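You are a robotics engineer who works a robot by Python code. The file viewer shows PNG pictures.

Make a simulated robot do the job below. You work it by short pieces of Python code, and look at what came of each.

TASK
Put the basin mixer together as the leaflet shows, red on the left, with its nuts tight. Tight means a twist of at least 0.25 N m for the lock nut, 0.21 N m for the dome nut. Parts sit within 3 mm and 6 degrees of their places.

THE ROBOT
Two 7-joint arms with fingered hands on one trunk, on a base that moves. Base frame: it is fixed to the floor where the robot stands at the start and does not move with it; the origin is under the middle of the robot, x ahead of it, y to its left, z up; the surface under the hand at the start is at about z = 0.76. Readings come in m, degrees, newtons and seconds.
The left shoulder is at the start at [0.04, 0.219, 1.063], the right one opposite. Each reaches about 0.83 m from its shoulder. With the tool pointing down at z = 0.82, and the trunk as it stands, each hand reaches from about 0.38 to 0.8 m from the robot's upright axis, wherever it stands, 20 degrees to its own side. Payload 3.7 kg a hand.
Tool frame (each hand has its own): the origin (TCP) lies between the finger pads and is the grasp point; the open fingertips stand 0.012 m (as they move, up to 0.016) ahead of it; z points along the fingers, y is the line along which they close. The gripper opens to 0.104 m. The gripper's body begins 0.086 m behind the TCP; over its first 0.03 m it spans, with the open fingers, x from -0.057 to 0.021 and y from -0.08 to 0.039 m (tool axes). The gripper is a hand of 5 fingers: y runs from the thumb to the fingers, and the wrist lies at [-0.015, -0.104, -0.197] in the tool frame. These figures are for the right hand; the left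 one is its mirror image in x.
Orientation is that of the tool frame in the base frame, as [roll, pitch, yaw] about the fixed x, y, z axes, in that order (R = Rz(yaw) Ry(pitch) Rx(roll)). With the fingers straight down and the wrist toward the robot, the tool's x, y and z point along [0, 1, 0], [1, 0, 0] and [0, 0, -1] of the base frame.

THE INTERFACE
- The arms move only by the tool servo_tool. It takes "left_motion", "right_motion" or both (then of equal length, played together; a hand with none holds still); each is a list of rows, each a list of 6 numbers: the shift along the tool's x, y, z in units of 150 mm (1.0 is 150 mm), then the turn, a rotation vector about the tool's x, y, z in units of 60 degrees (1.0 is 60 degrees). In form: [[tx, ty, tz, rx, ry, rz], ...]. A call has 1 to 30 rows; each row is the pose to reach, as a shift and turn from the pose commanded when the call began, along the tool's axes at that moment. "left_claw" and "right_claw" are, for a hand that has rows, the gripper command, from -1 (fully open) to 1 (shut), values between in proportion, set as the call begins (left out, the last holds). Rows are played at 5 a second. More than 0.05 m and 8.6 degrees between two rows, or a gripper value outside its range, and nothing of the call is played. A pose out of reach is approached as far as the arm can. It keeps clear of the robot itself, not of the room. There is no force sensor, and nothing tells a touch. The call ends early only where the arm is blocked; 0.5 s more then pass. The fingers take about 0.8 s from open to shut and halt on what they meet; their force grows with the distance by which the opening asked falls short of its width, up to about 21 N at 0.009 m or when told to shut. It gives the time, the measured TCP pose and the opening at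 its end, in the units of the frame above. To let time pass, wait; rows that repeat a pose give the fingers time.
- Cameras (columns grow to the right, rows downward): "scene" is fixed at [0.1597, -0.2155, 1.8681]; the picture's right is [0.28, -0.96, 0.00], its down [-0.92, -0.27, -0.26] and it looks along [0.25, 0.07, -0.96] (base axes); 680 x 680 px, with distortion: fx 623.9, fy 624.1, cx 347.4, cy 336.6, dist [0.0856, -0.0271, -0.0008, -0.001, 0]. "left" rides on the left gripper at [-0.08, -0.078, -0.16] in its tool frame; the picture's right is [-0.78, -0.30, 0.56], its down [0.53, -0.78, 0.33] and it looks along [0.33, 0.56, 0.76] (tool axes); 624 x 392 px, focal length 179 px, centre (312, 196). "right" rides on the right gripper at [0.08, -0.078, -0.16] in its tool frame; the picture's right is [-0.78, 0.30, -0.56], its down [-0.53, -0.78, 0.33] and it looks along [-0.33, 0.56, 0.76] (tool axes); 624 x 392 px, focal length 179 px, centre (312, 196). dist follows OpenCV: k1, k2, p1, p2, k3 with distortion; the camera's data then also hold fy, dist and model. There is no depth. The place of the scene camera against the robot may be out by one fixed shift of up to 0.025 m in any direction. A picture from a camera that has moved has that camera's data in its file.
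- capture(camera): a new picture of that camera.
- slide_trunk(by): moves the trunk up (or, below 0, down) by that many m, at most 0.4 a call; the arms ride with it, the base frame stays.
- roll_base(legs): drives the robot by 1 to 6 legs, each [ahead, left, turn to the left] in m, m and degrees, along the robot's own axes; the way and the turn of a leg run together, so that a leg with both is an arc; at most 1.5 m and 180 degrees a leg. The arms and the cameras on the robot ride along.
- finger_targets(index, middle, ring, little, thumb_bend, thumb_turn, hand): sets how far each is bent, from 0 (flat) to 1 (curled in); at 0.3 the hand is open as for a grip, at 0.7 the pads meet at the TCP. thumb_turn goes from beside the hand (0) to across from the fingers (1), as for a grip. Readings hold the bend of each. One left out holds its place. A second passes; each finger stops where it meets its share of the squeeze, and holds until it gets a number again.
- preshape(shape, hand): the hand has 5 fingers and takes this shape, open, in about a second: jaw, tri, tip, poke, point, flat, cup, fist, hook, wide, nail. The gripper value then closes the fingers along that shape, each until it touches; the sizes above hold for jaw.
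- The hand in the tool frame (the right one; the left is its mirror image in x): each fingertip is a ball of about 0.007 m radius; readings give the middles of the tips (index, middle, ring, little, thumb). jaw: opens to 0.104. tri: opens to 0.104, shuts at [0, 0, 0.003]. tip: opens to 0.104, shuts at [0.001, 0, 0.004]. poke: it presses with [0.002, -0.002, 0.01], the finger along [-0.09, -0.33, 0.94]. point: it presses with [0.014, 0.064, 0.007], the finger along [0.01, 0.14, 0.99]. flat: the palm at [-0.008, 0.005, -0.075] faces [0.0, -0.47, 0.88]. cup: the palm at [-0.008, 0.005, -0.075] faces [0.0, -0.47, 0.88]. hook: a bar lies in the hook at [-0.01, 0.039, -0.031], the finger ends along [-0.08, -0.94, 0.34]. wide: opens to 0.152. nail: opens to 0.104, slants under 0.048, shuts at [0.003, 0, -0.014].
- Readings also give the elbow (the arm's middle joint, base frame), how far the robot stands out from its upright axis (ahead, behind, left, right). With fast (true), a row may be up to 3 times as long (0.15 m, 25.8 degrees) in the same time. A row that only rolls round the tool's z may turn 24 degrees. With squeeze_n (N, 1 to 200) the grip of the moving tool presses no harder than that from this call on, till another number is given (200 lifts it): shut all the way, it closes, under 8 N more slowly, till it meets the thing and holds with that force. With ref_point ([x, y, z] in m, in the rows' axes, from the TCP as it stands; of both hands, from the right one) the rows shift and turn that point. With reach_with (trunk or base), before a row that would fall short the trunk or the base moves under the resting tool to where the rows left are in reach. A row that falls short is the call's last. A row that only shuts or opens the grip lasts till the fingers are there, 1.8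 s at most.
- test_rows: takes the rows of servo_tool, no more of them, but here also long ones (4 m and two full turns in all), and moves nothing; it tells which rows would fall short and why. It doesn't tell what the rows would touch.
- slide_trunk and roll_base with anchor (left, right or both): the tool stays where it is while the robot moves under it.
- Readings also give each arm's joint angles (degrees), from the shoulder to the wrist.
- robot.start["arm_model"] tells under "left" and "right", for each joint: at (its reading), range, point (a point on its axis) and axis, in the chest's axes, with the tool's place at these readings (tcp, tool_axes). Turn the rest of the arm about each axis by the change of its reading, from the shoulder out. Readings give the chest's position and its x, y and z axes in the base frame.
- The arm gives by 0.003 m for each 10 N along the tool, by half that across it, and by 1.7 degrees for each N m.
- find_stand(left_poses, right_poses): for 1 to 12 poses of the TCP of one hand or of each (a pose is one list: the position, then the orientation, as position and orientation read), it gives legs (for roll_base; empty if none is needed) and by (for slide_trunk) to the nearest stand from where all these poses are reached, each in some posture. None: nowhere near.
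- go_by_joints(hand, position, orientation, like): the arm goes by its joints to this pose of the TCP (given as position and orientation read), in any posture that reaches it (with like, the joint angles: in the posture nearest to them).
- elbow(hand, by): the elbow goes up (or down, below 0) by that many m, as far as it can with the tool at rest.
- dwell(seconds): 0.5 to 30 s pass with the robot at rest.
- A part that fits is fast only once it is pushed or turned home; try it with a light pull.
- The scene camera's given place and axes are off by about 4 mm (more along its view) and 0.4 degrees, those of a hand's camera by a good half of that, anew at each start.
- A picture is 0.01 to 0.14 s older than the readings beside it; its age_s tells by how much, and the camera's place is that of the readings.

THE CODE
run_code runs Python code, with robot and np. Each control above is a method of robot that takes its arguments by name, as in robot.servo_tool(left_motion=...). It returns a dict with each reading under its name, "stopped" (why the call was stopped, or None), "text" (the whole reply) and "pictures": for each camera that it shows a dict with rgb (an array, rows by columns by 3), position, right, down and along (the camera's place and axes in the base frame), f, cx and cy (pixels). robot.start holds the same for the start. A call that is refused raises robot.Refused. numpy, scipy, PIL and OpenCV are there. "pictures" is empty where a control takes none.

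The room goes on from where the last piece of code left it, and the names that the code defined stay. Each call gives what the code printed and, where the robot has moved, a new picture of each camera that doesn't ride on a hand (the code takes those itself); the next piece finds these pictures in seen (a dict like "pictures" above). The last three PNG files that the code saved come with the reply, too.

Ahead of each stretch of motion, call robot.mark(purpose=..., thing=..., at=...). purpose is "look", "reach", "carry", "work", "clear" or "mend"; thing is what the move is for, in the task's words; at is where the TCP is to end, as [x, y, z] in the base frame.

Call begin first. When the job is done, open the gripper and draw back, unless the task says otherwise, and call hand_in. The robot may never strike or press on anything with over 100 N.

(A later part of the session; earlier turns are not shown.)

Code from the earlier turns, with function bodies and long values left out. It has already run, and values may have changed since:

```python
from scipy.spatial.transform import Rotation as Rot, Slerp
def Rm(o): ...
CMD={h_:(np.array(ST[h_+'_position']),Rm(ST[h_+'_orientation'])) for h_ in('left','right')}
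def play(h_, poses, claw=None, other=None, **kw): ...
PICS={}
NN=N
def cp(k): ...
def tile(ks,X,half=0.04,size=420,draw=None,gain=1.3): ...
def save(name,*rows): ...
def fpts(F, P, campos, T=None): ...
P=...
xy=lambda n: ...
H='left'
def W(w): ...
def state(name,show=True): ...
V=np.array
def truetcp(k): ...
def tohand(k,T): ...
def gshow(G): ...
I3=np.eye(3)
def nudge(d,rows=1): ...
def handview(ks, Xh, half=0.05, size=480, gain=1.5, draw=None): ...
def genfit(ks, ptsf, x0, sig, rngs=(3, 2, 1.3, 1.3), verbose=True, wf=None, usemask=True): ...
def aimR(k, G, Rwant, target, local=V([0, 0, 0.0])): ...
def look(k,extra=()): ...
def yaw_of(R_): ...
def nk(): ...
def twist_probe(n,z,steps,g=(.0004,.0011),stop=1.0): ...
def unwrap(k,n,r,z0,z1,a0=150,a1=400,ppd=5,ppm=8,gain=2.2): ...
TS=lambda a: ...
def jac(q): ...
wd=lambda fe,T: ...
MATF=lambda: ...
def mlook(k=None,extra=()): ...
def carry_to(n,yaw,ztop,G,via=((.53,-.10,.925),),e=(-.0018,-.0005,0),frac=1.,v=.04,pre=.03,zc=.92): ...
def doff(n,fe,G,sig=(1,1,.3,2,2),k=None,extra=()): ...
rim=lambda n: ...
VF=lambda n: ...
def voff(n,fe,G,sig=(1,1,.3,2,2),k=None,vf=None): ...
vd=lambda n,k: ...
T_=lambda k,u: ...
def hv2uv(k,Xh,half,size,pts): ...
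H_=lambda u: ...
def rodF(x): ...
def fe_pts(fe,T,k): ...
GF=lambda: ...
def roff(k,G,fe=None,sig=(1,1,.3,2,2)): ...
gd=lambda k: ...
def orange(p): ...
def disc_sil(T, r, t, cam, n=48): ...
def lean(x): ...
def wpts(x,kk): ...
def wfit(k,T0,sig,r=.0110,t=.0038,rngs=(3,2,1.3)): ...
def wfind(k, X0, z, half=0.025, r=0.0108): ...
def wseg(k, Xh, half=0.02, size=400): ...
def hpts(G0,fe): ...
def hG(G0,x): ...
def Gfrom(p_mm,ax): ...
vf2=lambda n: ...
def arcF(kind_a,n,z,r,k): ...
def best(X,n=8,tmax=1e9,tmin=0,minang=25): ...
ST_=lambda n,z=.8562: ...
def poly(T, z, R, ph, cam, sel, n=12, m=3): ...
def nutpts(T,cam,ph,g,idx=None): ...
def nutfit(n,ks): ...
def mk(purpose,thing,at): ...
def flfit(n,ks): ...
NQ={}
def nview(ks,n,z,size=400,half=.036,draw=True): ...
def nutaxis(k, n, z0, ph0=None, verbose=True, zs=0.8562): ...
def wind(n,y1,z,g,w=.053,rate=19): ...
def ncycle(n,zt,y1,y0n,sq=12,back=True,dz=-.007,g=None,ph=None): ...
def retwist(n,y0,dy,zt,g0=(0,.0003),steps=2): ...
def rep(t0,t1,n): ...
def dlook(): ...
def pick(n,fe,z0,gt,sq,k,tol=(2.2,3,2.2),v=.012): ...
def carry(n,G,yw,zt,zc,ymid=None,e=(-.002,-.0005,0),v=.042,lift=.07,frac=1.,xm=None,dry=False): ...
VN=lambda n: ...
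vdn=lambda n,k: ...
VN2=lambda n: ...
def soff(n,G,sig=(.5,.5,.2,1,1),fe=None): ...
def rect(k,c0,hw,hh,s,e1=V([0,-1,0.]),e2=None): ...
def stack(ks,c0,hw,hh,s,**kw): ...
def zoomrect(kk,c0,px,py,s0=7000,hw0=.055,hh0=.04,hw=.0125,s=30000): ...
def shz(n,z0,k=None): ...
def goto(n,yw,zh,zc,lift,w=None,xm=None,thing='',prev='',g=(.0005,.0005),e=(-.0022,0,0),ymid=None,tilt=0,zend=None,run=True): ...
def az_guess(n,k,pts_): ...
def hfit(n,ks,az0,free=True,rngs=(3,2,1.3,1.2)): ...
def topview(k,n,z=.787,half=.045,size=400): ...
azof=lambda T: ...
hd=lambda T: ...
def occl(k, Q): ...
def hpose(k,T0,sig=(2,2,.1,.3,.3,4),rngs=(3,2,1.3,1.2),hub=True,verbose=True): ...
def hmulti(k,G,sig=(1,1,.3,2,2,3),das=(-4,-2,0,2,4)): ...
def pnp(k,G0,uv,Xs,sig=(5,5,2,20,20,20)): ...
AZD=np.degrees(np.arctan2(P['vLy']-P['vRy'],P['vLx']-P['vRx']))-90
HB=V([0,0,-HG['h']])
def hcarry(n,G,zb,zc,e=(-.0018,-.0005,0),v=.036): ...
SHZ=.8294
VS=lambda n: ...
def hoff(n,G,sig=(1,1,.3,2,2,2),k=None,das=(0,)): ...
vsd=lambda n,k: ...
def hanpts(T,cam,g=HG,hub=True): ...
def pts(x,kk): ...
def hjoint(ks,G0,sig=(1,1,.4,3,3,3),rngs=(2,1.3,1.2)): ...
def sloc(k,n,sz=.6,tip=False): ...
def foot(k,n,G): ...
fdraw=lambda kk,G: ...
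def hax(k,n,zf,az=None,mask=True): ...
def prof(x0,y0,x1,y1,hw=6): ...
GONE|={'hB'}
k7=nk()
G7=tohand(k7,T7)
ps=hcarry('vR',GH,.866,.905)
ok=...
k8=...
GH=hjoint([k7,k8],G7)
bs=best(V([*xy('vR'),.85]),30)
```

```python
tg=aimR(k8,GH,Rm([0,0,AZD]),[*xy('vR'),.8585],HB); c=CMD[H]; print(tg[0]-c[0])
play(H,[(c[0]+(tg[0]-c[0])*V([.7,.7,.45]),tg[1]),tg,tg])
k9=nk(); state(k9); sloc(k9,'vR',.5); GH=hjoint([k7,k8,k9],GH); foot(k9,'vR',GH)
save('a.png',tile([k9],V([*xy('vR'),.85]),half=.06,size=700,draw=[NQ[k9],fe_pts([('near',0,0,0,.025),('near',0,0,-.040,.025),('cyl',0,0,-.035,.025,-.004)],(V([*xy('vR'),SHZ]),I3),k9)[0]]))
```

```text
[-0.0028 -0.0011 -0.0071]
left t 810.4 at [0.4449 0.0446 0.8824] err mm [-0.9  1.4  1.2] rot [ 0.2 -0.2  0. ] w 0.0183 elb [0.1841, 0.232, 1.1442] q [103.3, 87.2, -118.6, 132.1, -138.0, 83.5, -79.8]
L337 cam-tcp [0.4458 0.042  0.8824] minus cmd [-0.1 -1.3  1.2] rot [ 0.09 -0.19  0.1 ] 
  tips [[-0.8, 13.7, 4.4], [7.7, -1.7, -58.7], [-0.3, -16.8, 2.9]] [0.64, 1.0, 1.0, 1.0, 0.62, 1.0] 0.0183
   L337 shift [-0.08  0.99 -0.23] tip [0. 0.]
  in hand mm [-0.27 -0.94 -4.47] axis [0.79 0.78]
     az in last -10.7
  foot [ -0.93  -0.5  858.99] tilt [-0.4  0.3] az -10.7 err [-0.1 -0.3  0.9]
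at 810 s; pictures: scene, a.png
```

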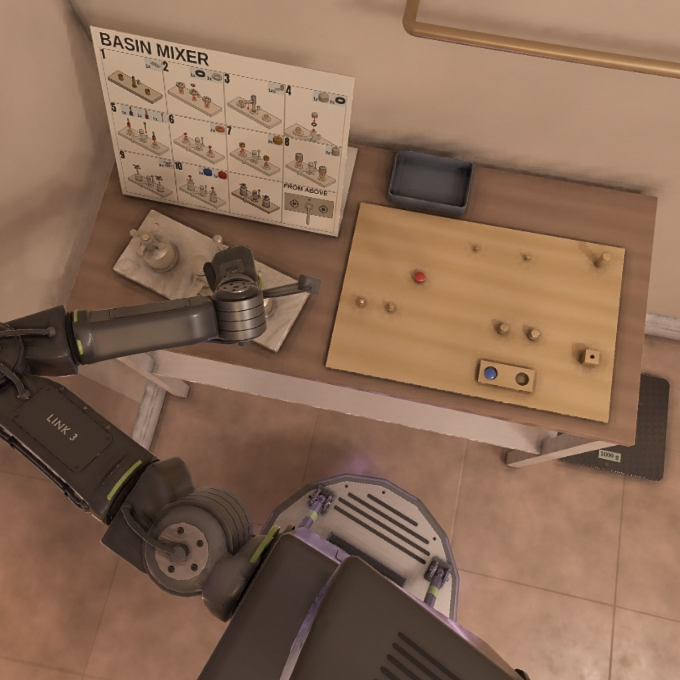

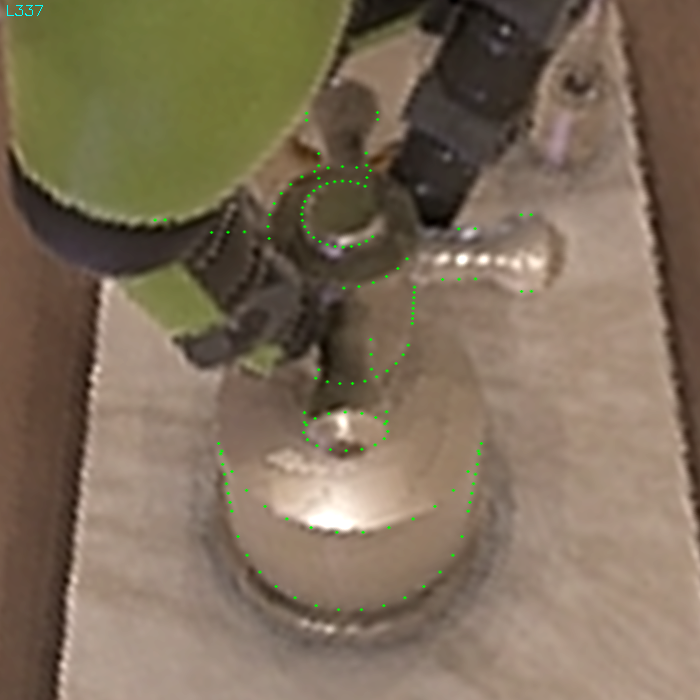

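```python
o7=foot(k9,'vR',G7); o=(o7+foot(k9,'vR',GH))/2
c=CMD[H]; d=V([-o[0]*.9,-o[1]*.9,0])
play(H,[(c[0]+d+V([0,0,z]),c[1]) for z in (-.001,-.003,-.005,-.0075)])
k10=nk(); state(k10); sloc(k10,'vR',.5); T10=hmulti(k10,G7,das=(-2,0,2)); G10=tohand(k10,T10); foot(k10,'vR',G10); foot(k10,'vR',G7)
save('a.png',handview([k9,k10],[0,0,.015],half=.06,size=600))
```

```text
foot [ -1.12  -0.73 859.83] tilt [ 0.  -0.3] az -10.7 err [-0.1 -0.3  0.9]
  foot [ -0.93  -0.5  858.99] tilt [-0.4  0.3] az -10.7 err [-0.1 -0.3  0.9]
left t 811.6 at [0.4449 0.0448 0.8748] err mm [-1.9  1.   1.1] rot [ 0.2 -0.2  0. ] w 0.0183 elb [0.1913, 0.2312, 1.143] q [102.1, 86.6, -119.3, 131.6, -139.3, 82.5, -78.6]
L338 cam-tcp [0.4457 0.0423 0.8742] minus cmd [-1.  -1.5  0.4] rot [ 0.15 -0.11  0.06] 
  tips [[-0.8, 13.7, 4.4], [7.7, -1.7, -58.7], [-0.3, -16.8, 2.9]] [0.64, 1.0, 1.0, 1.0, 0.62, 1.0] 0.0183
   L338 shift [ 0.63  0.33 -0.25] tip [0. 0.]
    -2 20.4 -10.7 [-0.7 -1.1 -5.3] [-0.2  0.6]
    0 20.4 -10.7 [-0.7 -1.1 -5.3] [-0.3  0.6]
    2 20.5 -10.6 [-0.7 -1.1 -5.3] [-0.2  0.6]
  foot [ -0.4   -0.78 851.6 ] tilt [ 0.2 -0.7] az -10.7 err [-0.4 -1.2  0.2]
  foot [ -0.48  -1.02 851.59] tilt [ 0.1 -0.4] az -10.7 err [-0.4 -1.2  0.2]
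at 812 s; pictures: scene, a.png
```

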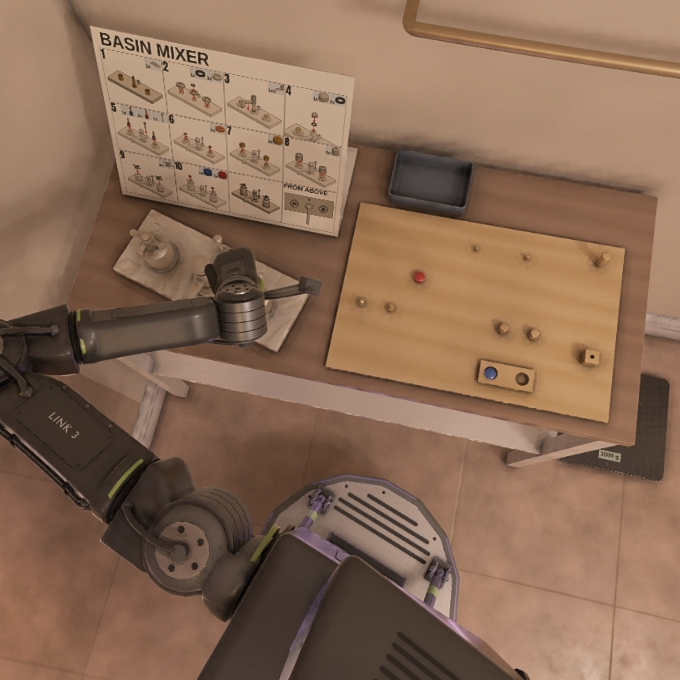

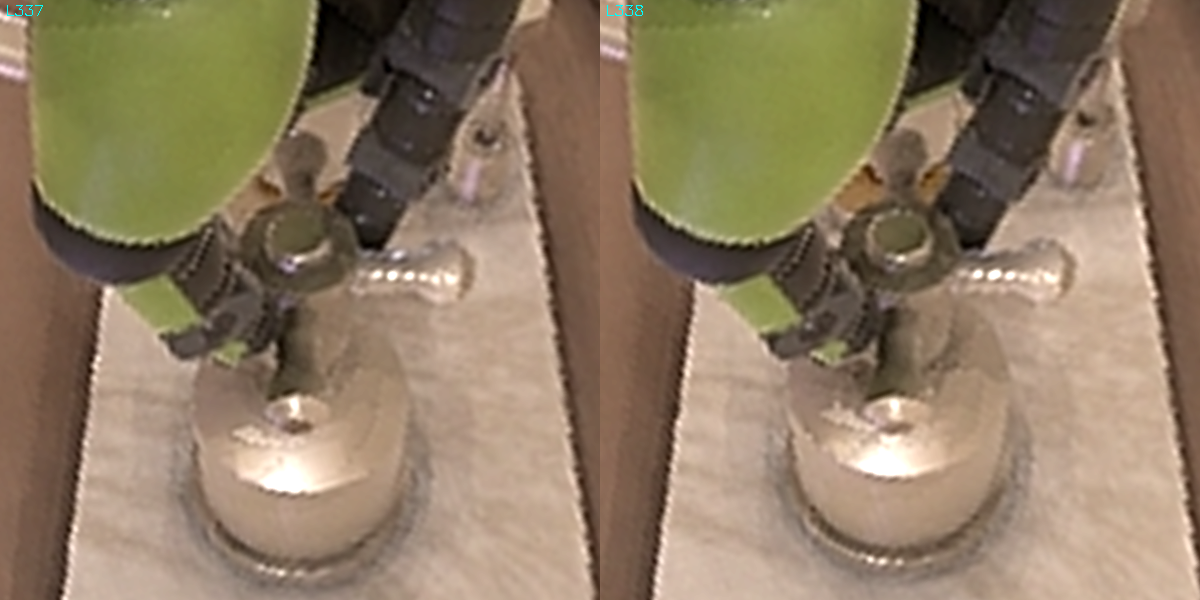

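```python
c=CMD[H]; d=V([.0004,.0007,0])
play(H,[(c[0]+d*a+V([0,0,z]),c[1]) for a,z in ((.5,-.003),(1,-.0065),(1,-.0095),(1,-.0115))])
k11=nk(); state(k11); sloc(k11,'vR',.5); T11=hmulti(k11,G7,das=(-2,0,2)); G11=tohand(k11,T11); foot(k11,'vR',G11); foot(k11,'vR',G7)
save('a.png',handview([k10,k11],[0,0,.015],half=.06,size=600))
```

```text
left t 812.6 at [0.445  0.0458 0.8648] err mm [-2.2  1.3  2.6] rot [-0.1 -0.2  0. ] w 0.0183 elb [0.1916, 0.2315, 1.1417] q [100.6, 86.3, -120.0, 130.9, -140.9, 81.0, -77.5]
L339 cam-tcp [0.4464 0.0444 0.8629] minus cmd [-0.7 -0.1  0.7] rot [ 0.16 -0.13  0.05] 
  tips [[-0.8, 13.7, 4.4], [7.7, -1.7, -58.7], [-0.3, -16.8, 2.9]] [0.64, 1.0, 1.0, 1.0, 0.62, 1.0] 0.0183
   L339 shift [ 0.26 -0.13 -0.25] tip [0. 0.]
    -2 17.9 -10.6 [-0.3 -1.  -5.3] [0.4 0.9]
    0 17.7 -10.3 [-0.3 -1.  -5.2] [0.5 1. ]
    2 17.7 -10.3 [-0.3 -1.  -5.2] [0.6 1. ]
  foot [ -0.2    0.82 840.25] tilt [-0.   0.2] az -10.3 err [-0.5 -0.2  0.4]
  foot [ -0.17   0.64 840.32] tilt [ 0.1 -0.4] az -10.7 err [-0.5 -0.2  0.4]
at 813 s; pictures: scene, a.png
```

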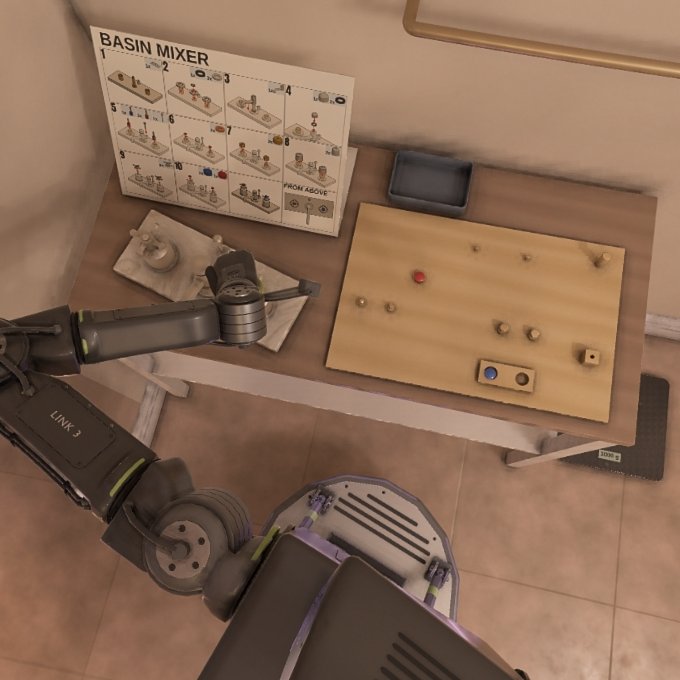

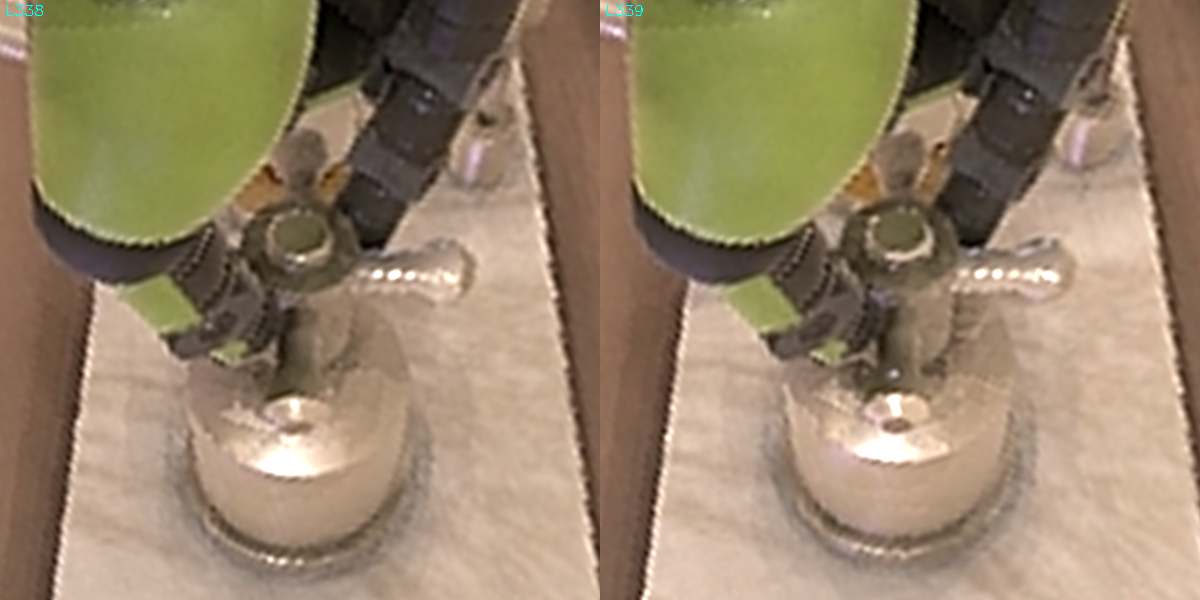

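```python
mk('work','right cross handle',CMD[H][0]-[0,0,.0025])
nudge([0,-.0003,-.0025],2)
k12=nk(); state(k12); sloc(k12,'vR',.5); T12=hmulti(k12,G7,das=(-2,0,2)); G12=tohand(k12,T12); foot(k12,'vR',G12); foot(k12,'vR',G7)
save('a.png',handview([k11,k12],[0,0,.015],half=.06,size=600))
```

```text
left t 813.2 at [0.4467 0.0453 0.8633] err mm [-0.5  1.1  3.6] rot [-0.  -0.3  0. ] w 0.0182 elb [0.1948, 0.2285, 1.1397] q [100.4, 85.9, -120.1, 130.7, -141.0, 80.9, -77.2]
L340 cam-tcp [0.4464 0.0434 0.8617] minus cmd [-0.8 -0.8  1.9] rot [ 0.07 -0.26  0.14] 
  tips [[-0.8, 13.7, 4.4], [7.7, -1.7, -58.7], [-0.1, -16.5, 2.5]] [0.64, 1.0, 1.0, 1.0, 0.62, 1.0] 0.0182
   L340 shift [ 0.79  0.58 -0.24] tip [0. 0.]
    -2 21.4 -11.2 [ 0.2 -0.6 -5.4] [-0.4  0.6]
    0 21.0 -11.1 [ 0.2 -0.6 -5.4] [-0.4  0.6]
    2 20.9 -11.0 [ 0.2 -0.6 -5.4] [-0.5  0.7]
  foot [  0.25   1.6  839.19] tilt [ 0.2 -0.8] az -11.0 err [ 0.  -0.2  1.7]
  foot [  0.39   0.3  839.1 ] tilt [-0.  -0.3] az -10.7 err [ 0.  -0.2  1.7]
at 813 s; pictures: scene, a.png
```

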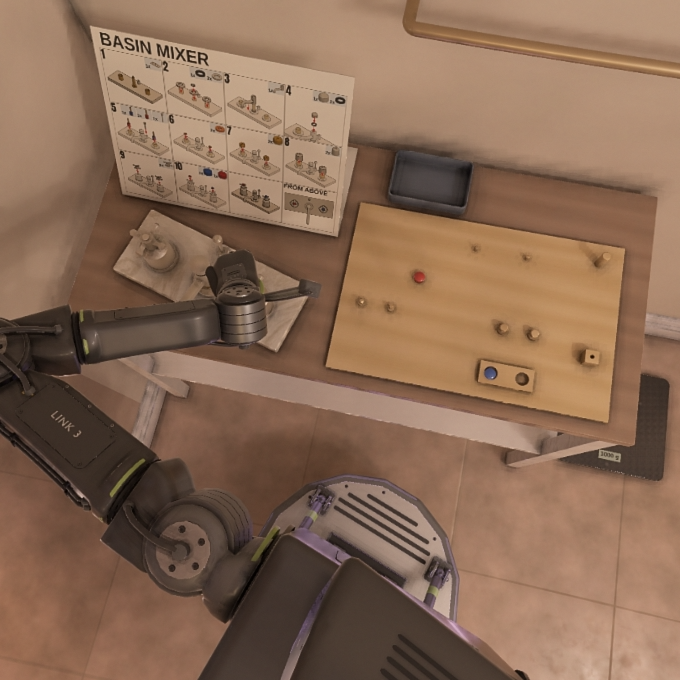

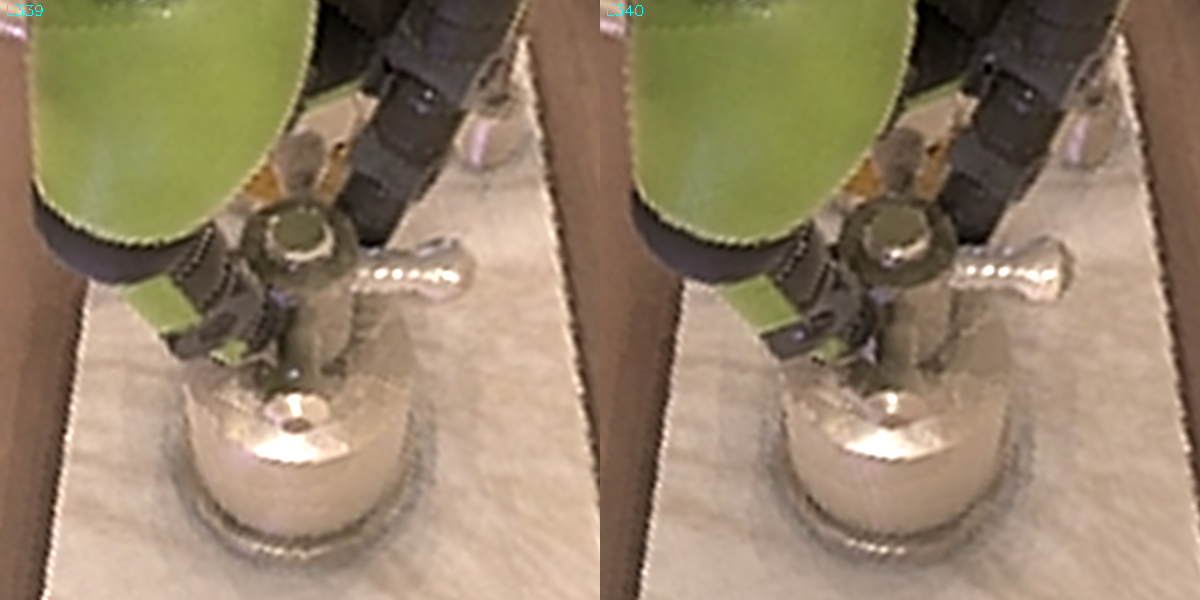

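```python
mk('clear','right cross handle',CMD[H][0]+[0,0,.04])
c=CMD[H]
play(H,[(c[0]+V([0,0,z]),c[1]) for z in (.0012,.0018,.002,.003)],claw=W(.048),squeeze_n=200)
k13=nk(); state(k13); TR=hax(k13,'vR',.840); TL=hax('L327','vL',.842)
save('a.png',np.hstack([tile([k13],V([*xy('vR'),.85]),half=.06,size=600,draw=[NQ[k13]]),tile(['L327'],V([*xy('vL'),.85]),half=.06,size=600,draw=[NQ['L327']])]))
```

```text
left t 814.4 at [0.4454 0.044  0.8631] err mm [-1.8 -0.2  0.4] rot [ 0.2 -0.2  0. ] w 0.0479 elb [0.1948, 0.2285, 1.1397] q [100.4, 86.0, -120.0, 130.9, -140.9, 81.2, -77.2]
L341 cam-tcp [0.4467 0.0427 0.8639] minus cmd [-0.5 -1.5  1.2] rot [ 0.14 -0.21  0.1 ] 
  tips [[-0.6, 31.4, 3.7], [8.0, -3.5, -49.1], [-0.2, -31.7, 2.5]] [0.51, 0.94, 0.97, 0.98, 0.51, 1.0] 0.0479
   L341 shift [-0.19 -0.02 -0.45] tip [0. 0.]
     on axis: foot [  0.1    0.35 841.98] az -10.8 tilt [-0.1 -0.3]
   L327 shift [ 0.13  1.03 -0.43] tip [0. 0.]
     on axis: foot [ -0.31   0.22 841.97] az -10.0 tilt [-0.2  0.1]
at 814 s; pictures: scene, a.png
```

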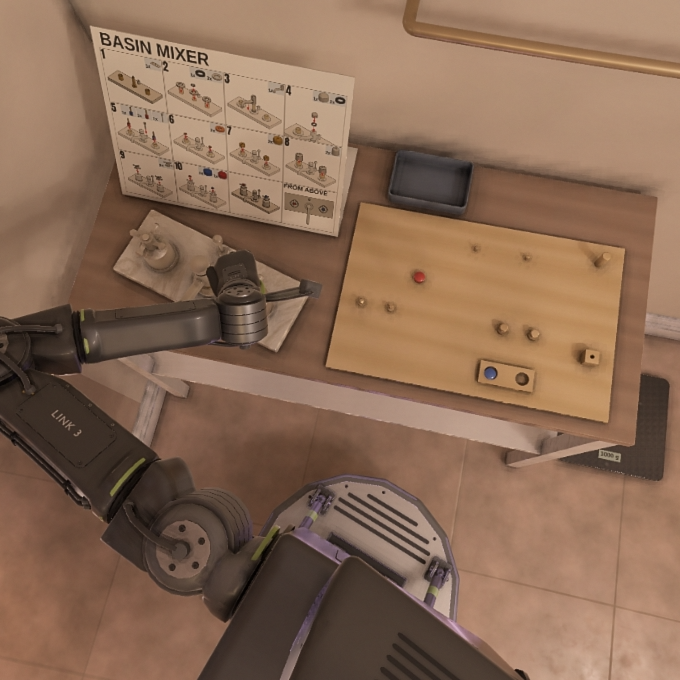

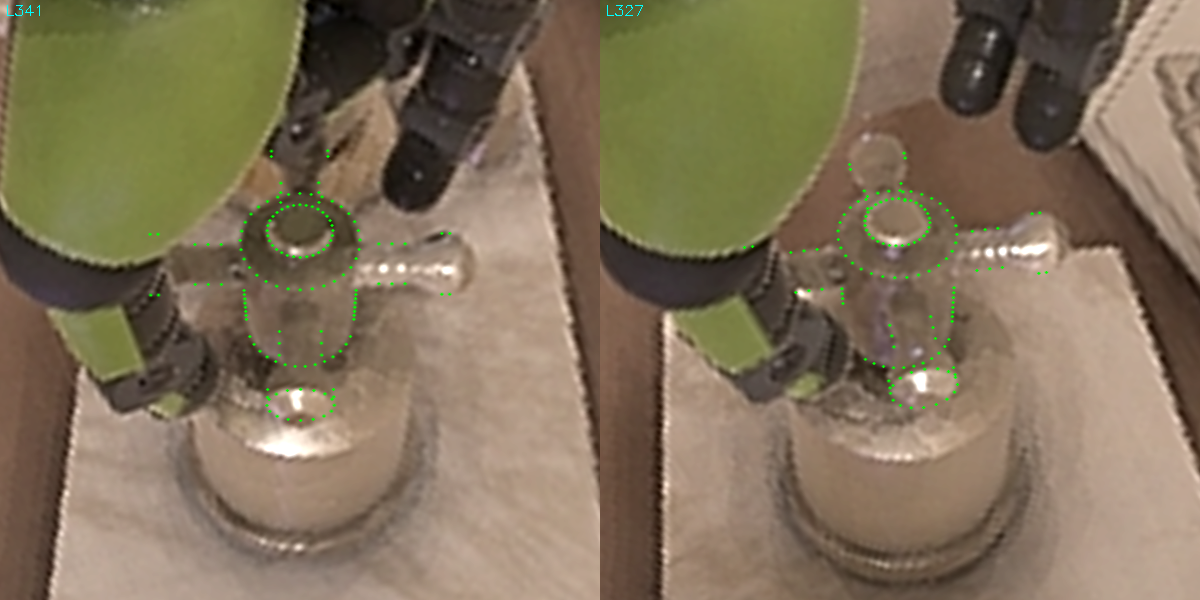

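```python
GONE.add('hA')
bR=best(V([*xy('capR'),.775]),40,minang=0); print([(float(a),b,c) for a,b,c,d in bR])
bB=best(V([*xy('capB'),.778]),40,minang=0); print([(float(a),b,c) for a,b,c,d in bB])
bR2=best(V([*xy('capR'),.775]),8,minang=45); print(bR2)
bB2=best(V([*xy('capB'),.778]),8,minang=45); print(bB2)
save('a.png',tile([b[1] for b in bR[:4]],V([*xy('capR'),.773]),half=.022,size=350),tile([b[1] for b in bR2[:4]],V([*xy('capR'),.773]),half=.022,size=350),tile([b[1] for b in bB[:4]],V([*xy('capB'),.777]),half=.026,size=350),tile([b[1] for b in bB2[:4]],V([*xy('capB'),.777]),half=.026,size=350))
```

```text
[(0.42, 'L200', 12), (0.42, 'L201', 12), (0.43, 'L204', 12), (0.44, 'L203', 11), (0.46, 'L199', 12), (0.46, 'L205', 12), (0.46, 'L206', 12), (0.46, 'L207', 12), (0.46, 'L208', 12), (0.55, 'L202', 10), (0.58, 'L209', 10), (0.63, 'L120', 28), (0.64, 'L119', 27), (0.65, 'L283', 52), (0.65, 'L289', 51), (0.73, 'L118', 25), (0.78, 'L329', 20), (0.78, 'L330', 20), (0.8, 'L333', 17), (0.8, 'L334', 16), (0.82, 'L216', 24), (0.83, 'L217', 24), (0.85, 'L109', 47), (0.86, 'L215', 22), (0.86, 'L298', 34), (0.86, 'L299', 35), (0.88, 'L117', 21), (0.88, 'L225', 19), (0.88, 'L226', 19), (0.88, 'L332', 14), (0.89, 'L121', 20), (0.92, 'L181', 55), (0.92, 'L328', 18), (0.93, 'L2', 27), (0.93, 'L218', 21), (0.95, 'L331', 16), (0.96, 'L193', 35), (0.96, 'L194', 35), (0.97, 'L180', 54), (0.98, 'L335', 13)]
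[(0.47, 'L13', 18), (0.47, 'L16', 18), (0.64, 'L316', 20), (0.66, 'L319', 20), (0.8, 'L77', 39), (0.82, 'L94', 47), (0.85, 'L76', 38), (0.85, 'L79a', 41), (0.85, 'L79b', 40), (0.85, 'L80', 40), (0.86, 'L111', 42), (0.87, 'L112', 42), (0.87, 'L93', 45), (0.89, 'L92', 45), (0.89, 'L92b', 45), (0.93, 'L310', 16), (0.93, 'L311', 16), (0.93, 'L78', 38), (0.95, 'L81', 37), (0.98, 'L110', 39), (0.98, 'L28', 48), (0.98, 'L29', 48), (1.0, 'L113', 37), (1.0, 'L33', 52), (1.01, 'L32', 52), (1.02, 'L27', 46), (1.07, 'L31', 49), (1.08, 'L30', 44), (1.1, 'L260', 47), (1.1, 'L261', 47), (1.11, 'L182', 36), (1.11, 'L185', 35), (1.11, 'L309', 14), (1.16, 'L34', 46), (1.16, 'L95', 37), (1.27, 'L259', 40)]
[(np.float64(0.65), 'L283', 52, 704.8), (np.float64(0.65), 'L289', 51, 714.2), (np.float64(0.85), 'L109', 47, 249.9), (np.float64(0.92), 'L181', 55, 439.9), (np.float64(0.97), 'L180', 54, 437.7), (np.float64(1.01), 'L179', 52, 436.6), (np.float64(1.03), 'L39', 57, 78.2), (np.float64(1.03), 'L42', 58, 82.9)]
[(np.float64(0.82), 'L94', 47, 220.1), (np.float64(0.98), 'L28', 48, 56.1), (np.float64(0.98), 'L29', 48, 57.4), (np.float64(1.0), 'L33', 52, 64.7), (np.float64(1.01), 'L32', 52, 63.2), (np.float64(1.02), 'L27', 46, 55.3), (np.float64(1.07), 'L31', 49, 62.0), (np.float64(1.1), 'L260', 47, 631.9)]
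at 814 s; pictures: a.png
```

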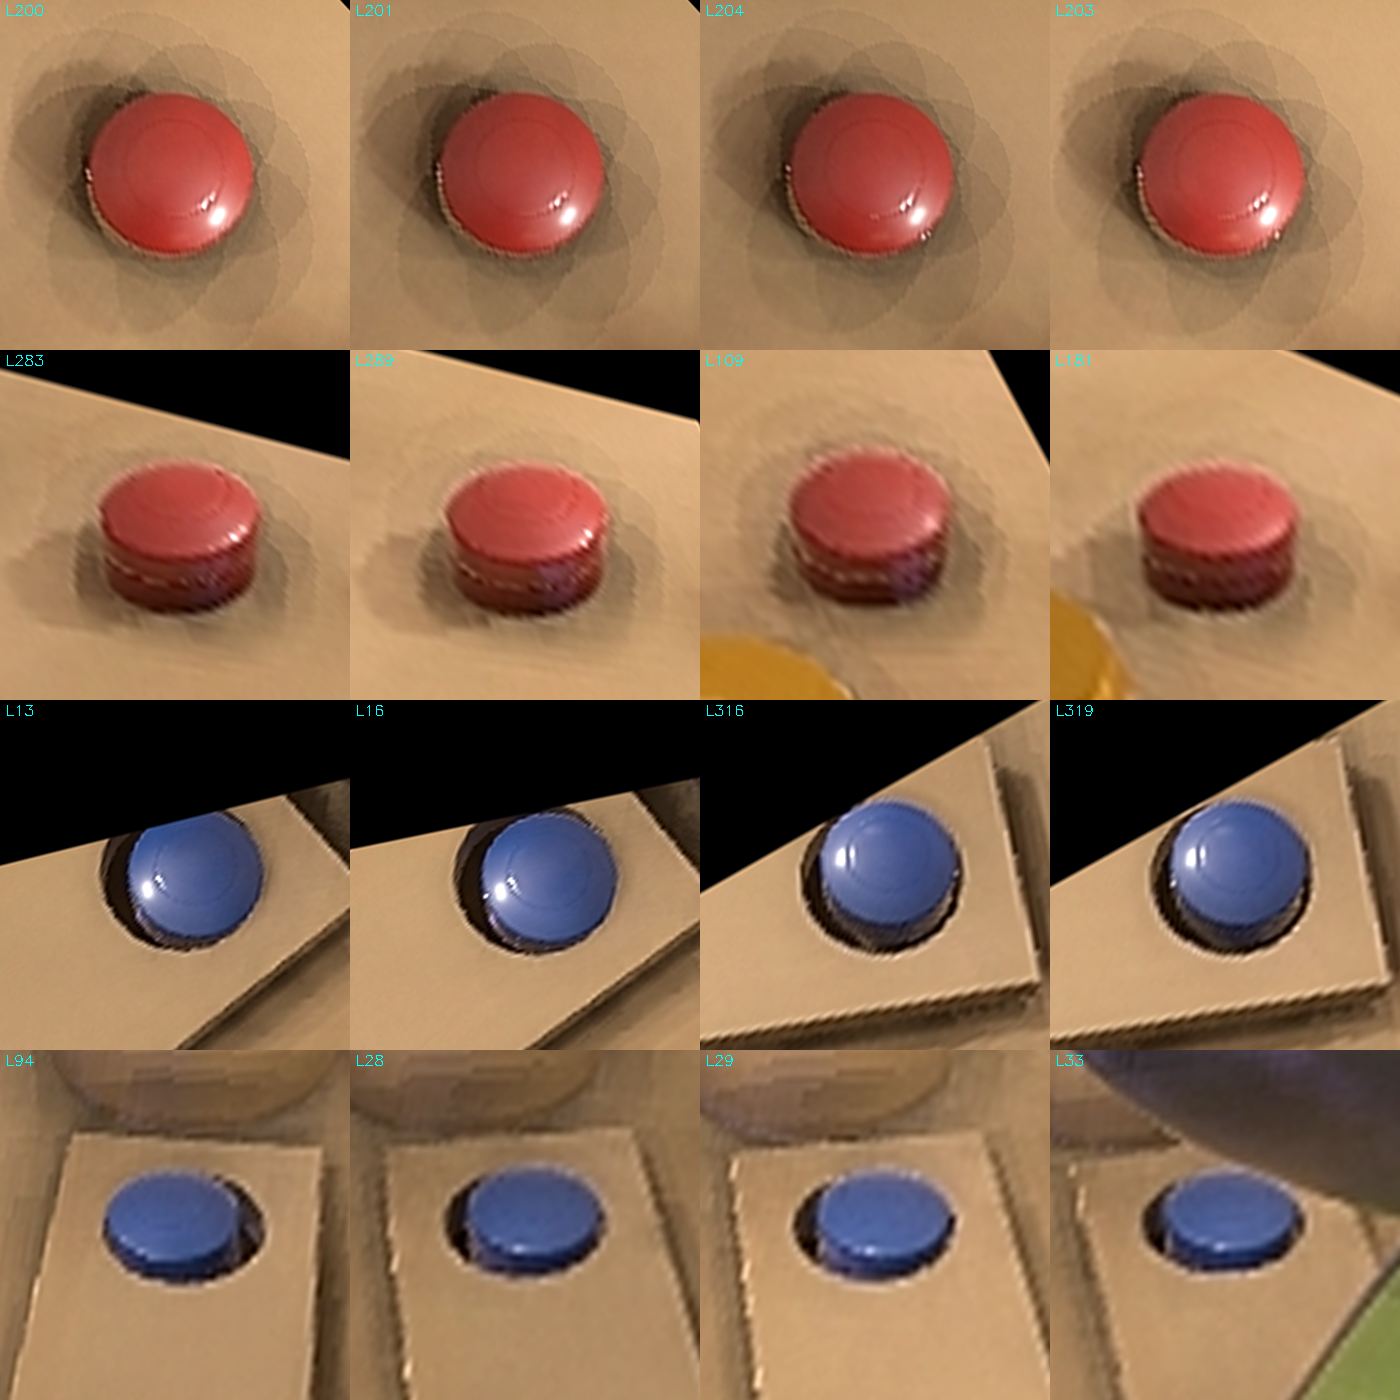

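```python
def mvfit(ks,ptsf,x0,sig,so=(1,1,.4),rngs=(3,2,1.3,1.2)):
    n=len(x0); X0=np.r_[x0,np.zeros(3*len(ks))]; S=np.r_[sig,np.tile(so,len(ks))]
    def pts(x,k):
        i=ks.index(k); Q,t=ptsf(x[:n],k); return Q+x[n+3*i:n+3*i+3]/1000,t
    x=genfit(ks,pts,X0,S,rngs,verbose=False); print(x[:n].round(2)); print(x[n:].reshape(-1,3).round(1).tolist())
    for k in ks: NQ[k]=pts(x,k)[0]
    return x[:n]
def capRp(x,k):
    cx,cy,r,zt,zb,rb=x/1000
    fe=[('all',cx,cy,zt,r)]
    if np.degrees(np.arccos((cp(k)['position'][2]-zt)/np.linalg.norm(cp(k)['position']-V([cx,cy,zt]))))>30: fe+=[('near',cx,cy,zb,rb),('cyl',cx,cy,zb+.001,rb,zb+.004)]
    o=[fpts(F,P,cp(k)['position']) for F in fe]; return np.vstack([a for a,_ in o]),np.vstack([b for _,b in o])
ks=['L200','L204','L283','L289','L181','L109','L329','L333']
xr=mvfit(ks,capRp,[583.4,-224.4,10.1,777,768.5,10],[3,3,1,3,.2,1])
save('a.png',*[np.hstack([tile([k],V([*xy('capR'),.773]),half=.02,size=350,draw=[NQ[k]]) for k in kk]) for kk in (ks[:4],ks[4:])])
```

```text
[ 582.57 -223.51    9.79  777.22  768.41    9.48]
[[0.3, -0.2, 0.5], [0.3, -0.1, 0.4], [-1.2, -0.1, -0.3], [-1.1, 0.5, -0.4], [-0.3, 1.1, -0.3], [0.8, 0.1, 0.0], [1.2, -0.8, -0.2], [-0.1, -0.5, 0.0]]
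at 814 s; pictures: a.png
```

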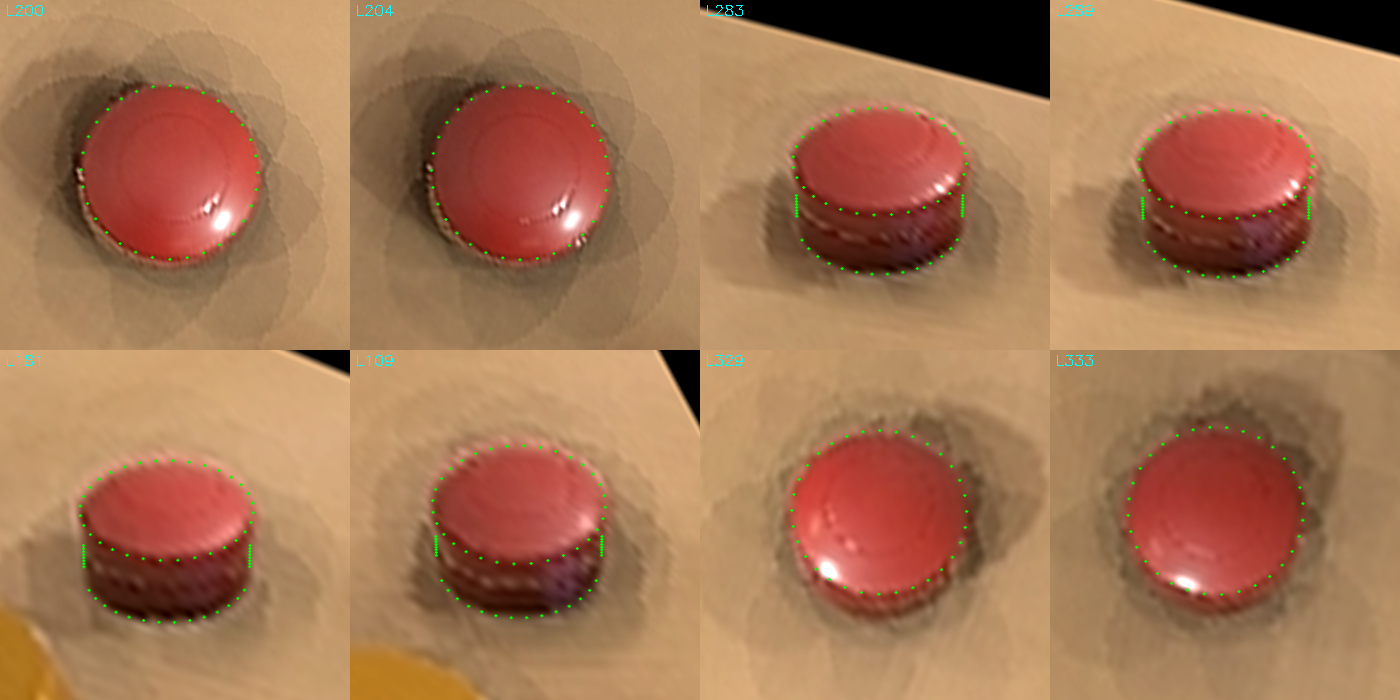

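```python
P['capRx'],P['capRy']=.5826,-.2235; CR=.0098; CH=.0088
def capBp(x,k):
    cx,cy,zt,px,py,pz,pr=x[:7]/1000; cam=cp(k)['position']
    T=(V([cx,cy,zt]),Rot.from_rotvec(np.radians([x[7],x[8],0])).as_matrix())
    Q,t=fpts(('all',0,0,0,CR),P,cam,T); Q2,t2=fpts(('all',px,py,pz,pr),P,cam)
    key=('keepB',k)
    if key not in NQ:
        d=Q2-cam; s=(zt-cam[2])/d[:,2]; X=cam+d*s[:,None]; NQ[key]=np.hypot(X[:,0]-cx,X[:,1]-cy)>CR+.0012
    m=NQ[key]
    return np.vstack([Q,Q2[m]]),np.vstack([t,t2[m]])
ks=['L316','L319','L94','L77','L28','L111','L310','L260']
for k in ks: NQ.pop(('keepB',k),None)
xb=mvfit(ks,capBp,[441.3,-391.3,778.8,442.8,-391.2,776.5,12,0,0],[3,3,3,3,3,.3,1,3,3])
for k in ks: NQ.pop(('keepB',k),None)
xb=mvfit(ks,capBp,xb,[3,3,3,3,3,.3,1,3,3])
save('a.png',*[np.hstack([tile([k],V([*xy('capB'),.777]),half=.02,size=350,draw=[NQ[k]]) for k in kk]) for kk in (ks[:4],ks[4:])])
```

```text
[ 441.25 -389.61  777.83  442.97 -390.63  776.62   12.08   -0.64   -1.71]
[[-0.3, -0.0, 0.1], [-0.2, -0.0, 0.1], [0.8, -0.6, -0.2], [-0.4, -0.1, 0.1], [-0.3, 0.2, -0.0], [-0.1, 0.7, 0.1], [0.4, 0.2, 0.1], [0.1, -0.2, -0.0]]
[ 441.16 -389.52  777.83  442.97 -390.66  776.82   12.05   -1.35   -2.01]
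[[-0.2, -0.1, 0.1], [-0.1, -0.0, 0.1], [0.9, -0.8, -0.1], [-0.3, -0.2, 0.1], [-0.3, 0.0, -0.0], [-0.1, 0.6, 0.2], [0.5, 0.2, 0.1], [-0.3, 0.3, 0.0]]
at 814 s; pictures: a.png
```

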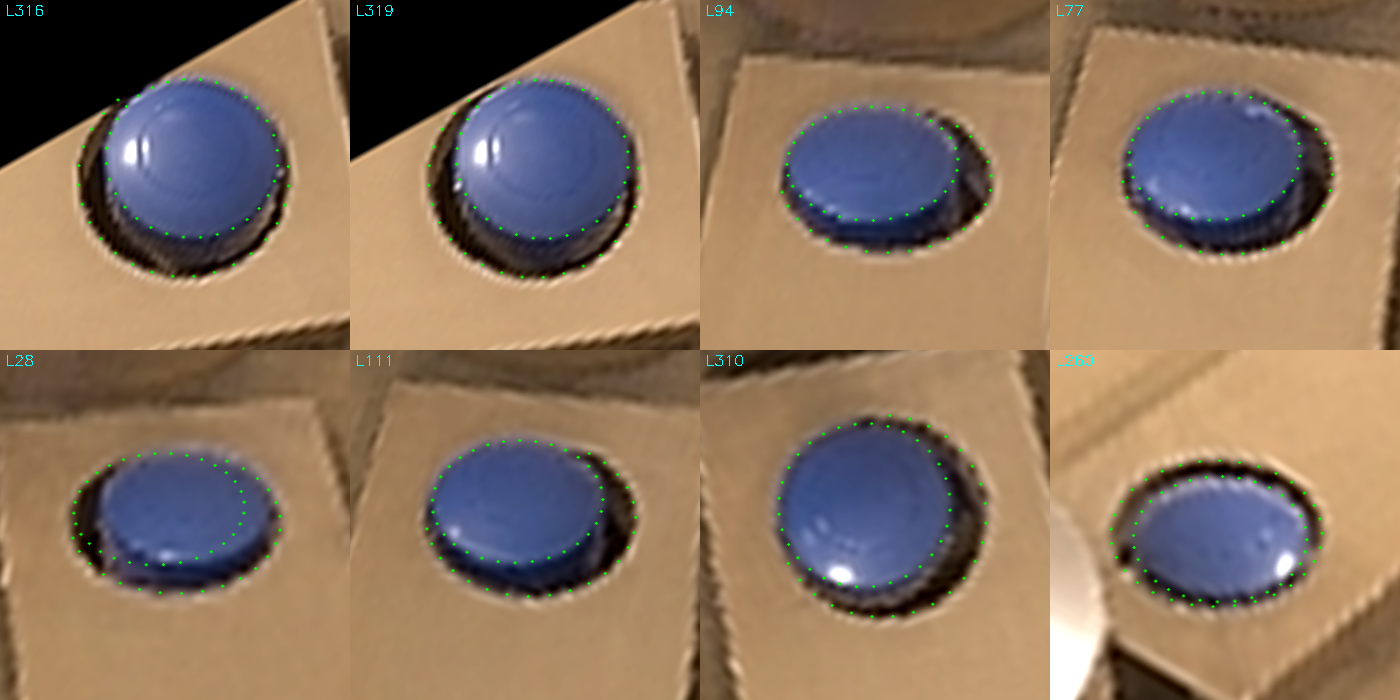

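```python
P['capBx'],P['capBy']=.4412,-.3895
print({k:P[k] for k in('w_ro','w_z','w_z0','w_ri')})
bP=best(V([.4475,-.443,.775]),6,minang=30); print(bP)
save('a.png',handview(['L206','L210','L216','L220'],[-.002,0,-.012],half=.035,size=400,gain=2.2),tile([b[1] for b in bP[:4]],V([.4455,-.42,.775]),half=.055,size=400))
print(robot.start['text'][:3000])
```

```text
{'w_ro': 0.0108, 'w_z': 0.7813, 'w_z0': 0.7783, 'w_ri': 0.0045}
[(np.float64(0.73), 'L94', 35, 220.1), (np.float64(0.78), 'L93', 33, 219.2), (np.float64(0.8), 'L112', 30, 255.9), (np.float64(0.8), 'L92', 33, 218.5), (np.float64(0.8), 'L92b', 34, 218.5), (np.float64(0.94), 'L28', 38, 56.1)]
time_s: 0.0
left_position: [0.5841, 0.032, 1.0796]
left_orientation: [-179.9, -0.1, 90.0]
left_grip_width: 0.1035
left_shape: jaw
left_bend: [0.3, 0.3, 0.3, 0.3, 0.3, 0.97]
left_fingertips: [[-0.0059, 0.0585, 0.0029], [0.011, 0.0597, 0.0032], [0.0285, 0.0603, 0.0006], [0.0429, 0.0575, -0.019], [0.0006, -0.0593, 0.0022]]
left_joint angles: [109.7, 14.6, -79.2, 72.0, -107.8, 90.6, -124.3]
left_elbow: [0.3328, 0.2791, 1.1722]
right_position: [0.4058, -0.2775, 1.0872]
right_orientation: [-180.0, -0.1, 90.0]
right_grip_width: 0.1035
right_shape: jaw
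right_bend: [0.3, 0.3, 0.3, 0.3, 0.3, 0.97]
right_fingertips: [[0.0063, 0.0583, 0.0025], [-0.0112, 0.059, 0.0037], [-0.0282, 0.0587, 0.0008], [-0.0431, 0.0573, -0.0189], [0.0001, -0.059, 0.0015]]
right_joint angles: [0.3, 130.2, 25.1, 117.7, 112.0, -60.6, 43.3]
right_elbow: [0.0562, -0.4544, 1.273]
trunk travel left (down, up): [-0.3, 0.171]
robot x, y, heading: [0.0036, -0.0009, -0.2]
stands out: [0.66, 0.398, 0.35, 0.537]
chest position: [0.0015, 0.0004, 1.0624]
chest axes: [[1.0, 0.0, -0.0014], [0.0, 1.0, 0.0012], [0.0014, -0.0012, 1.0]]
at 814 s; pictures: a.png
```

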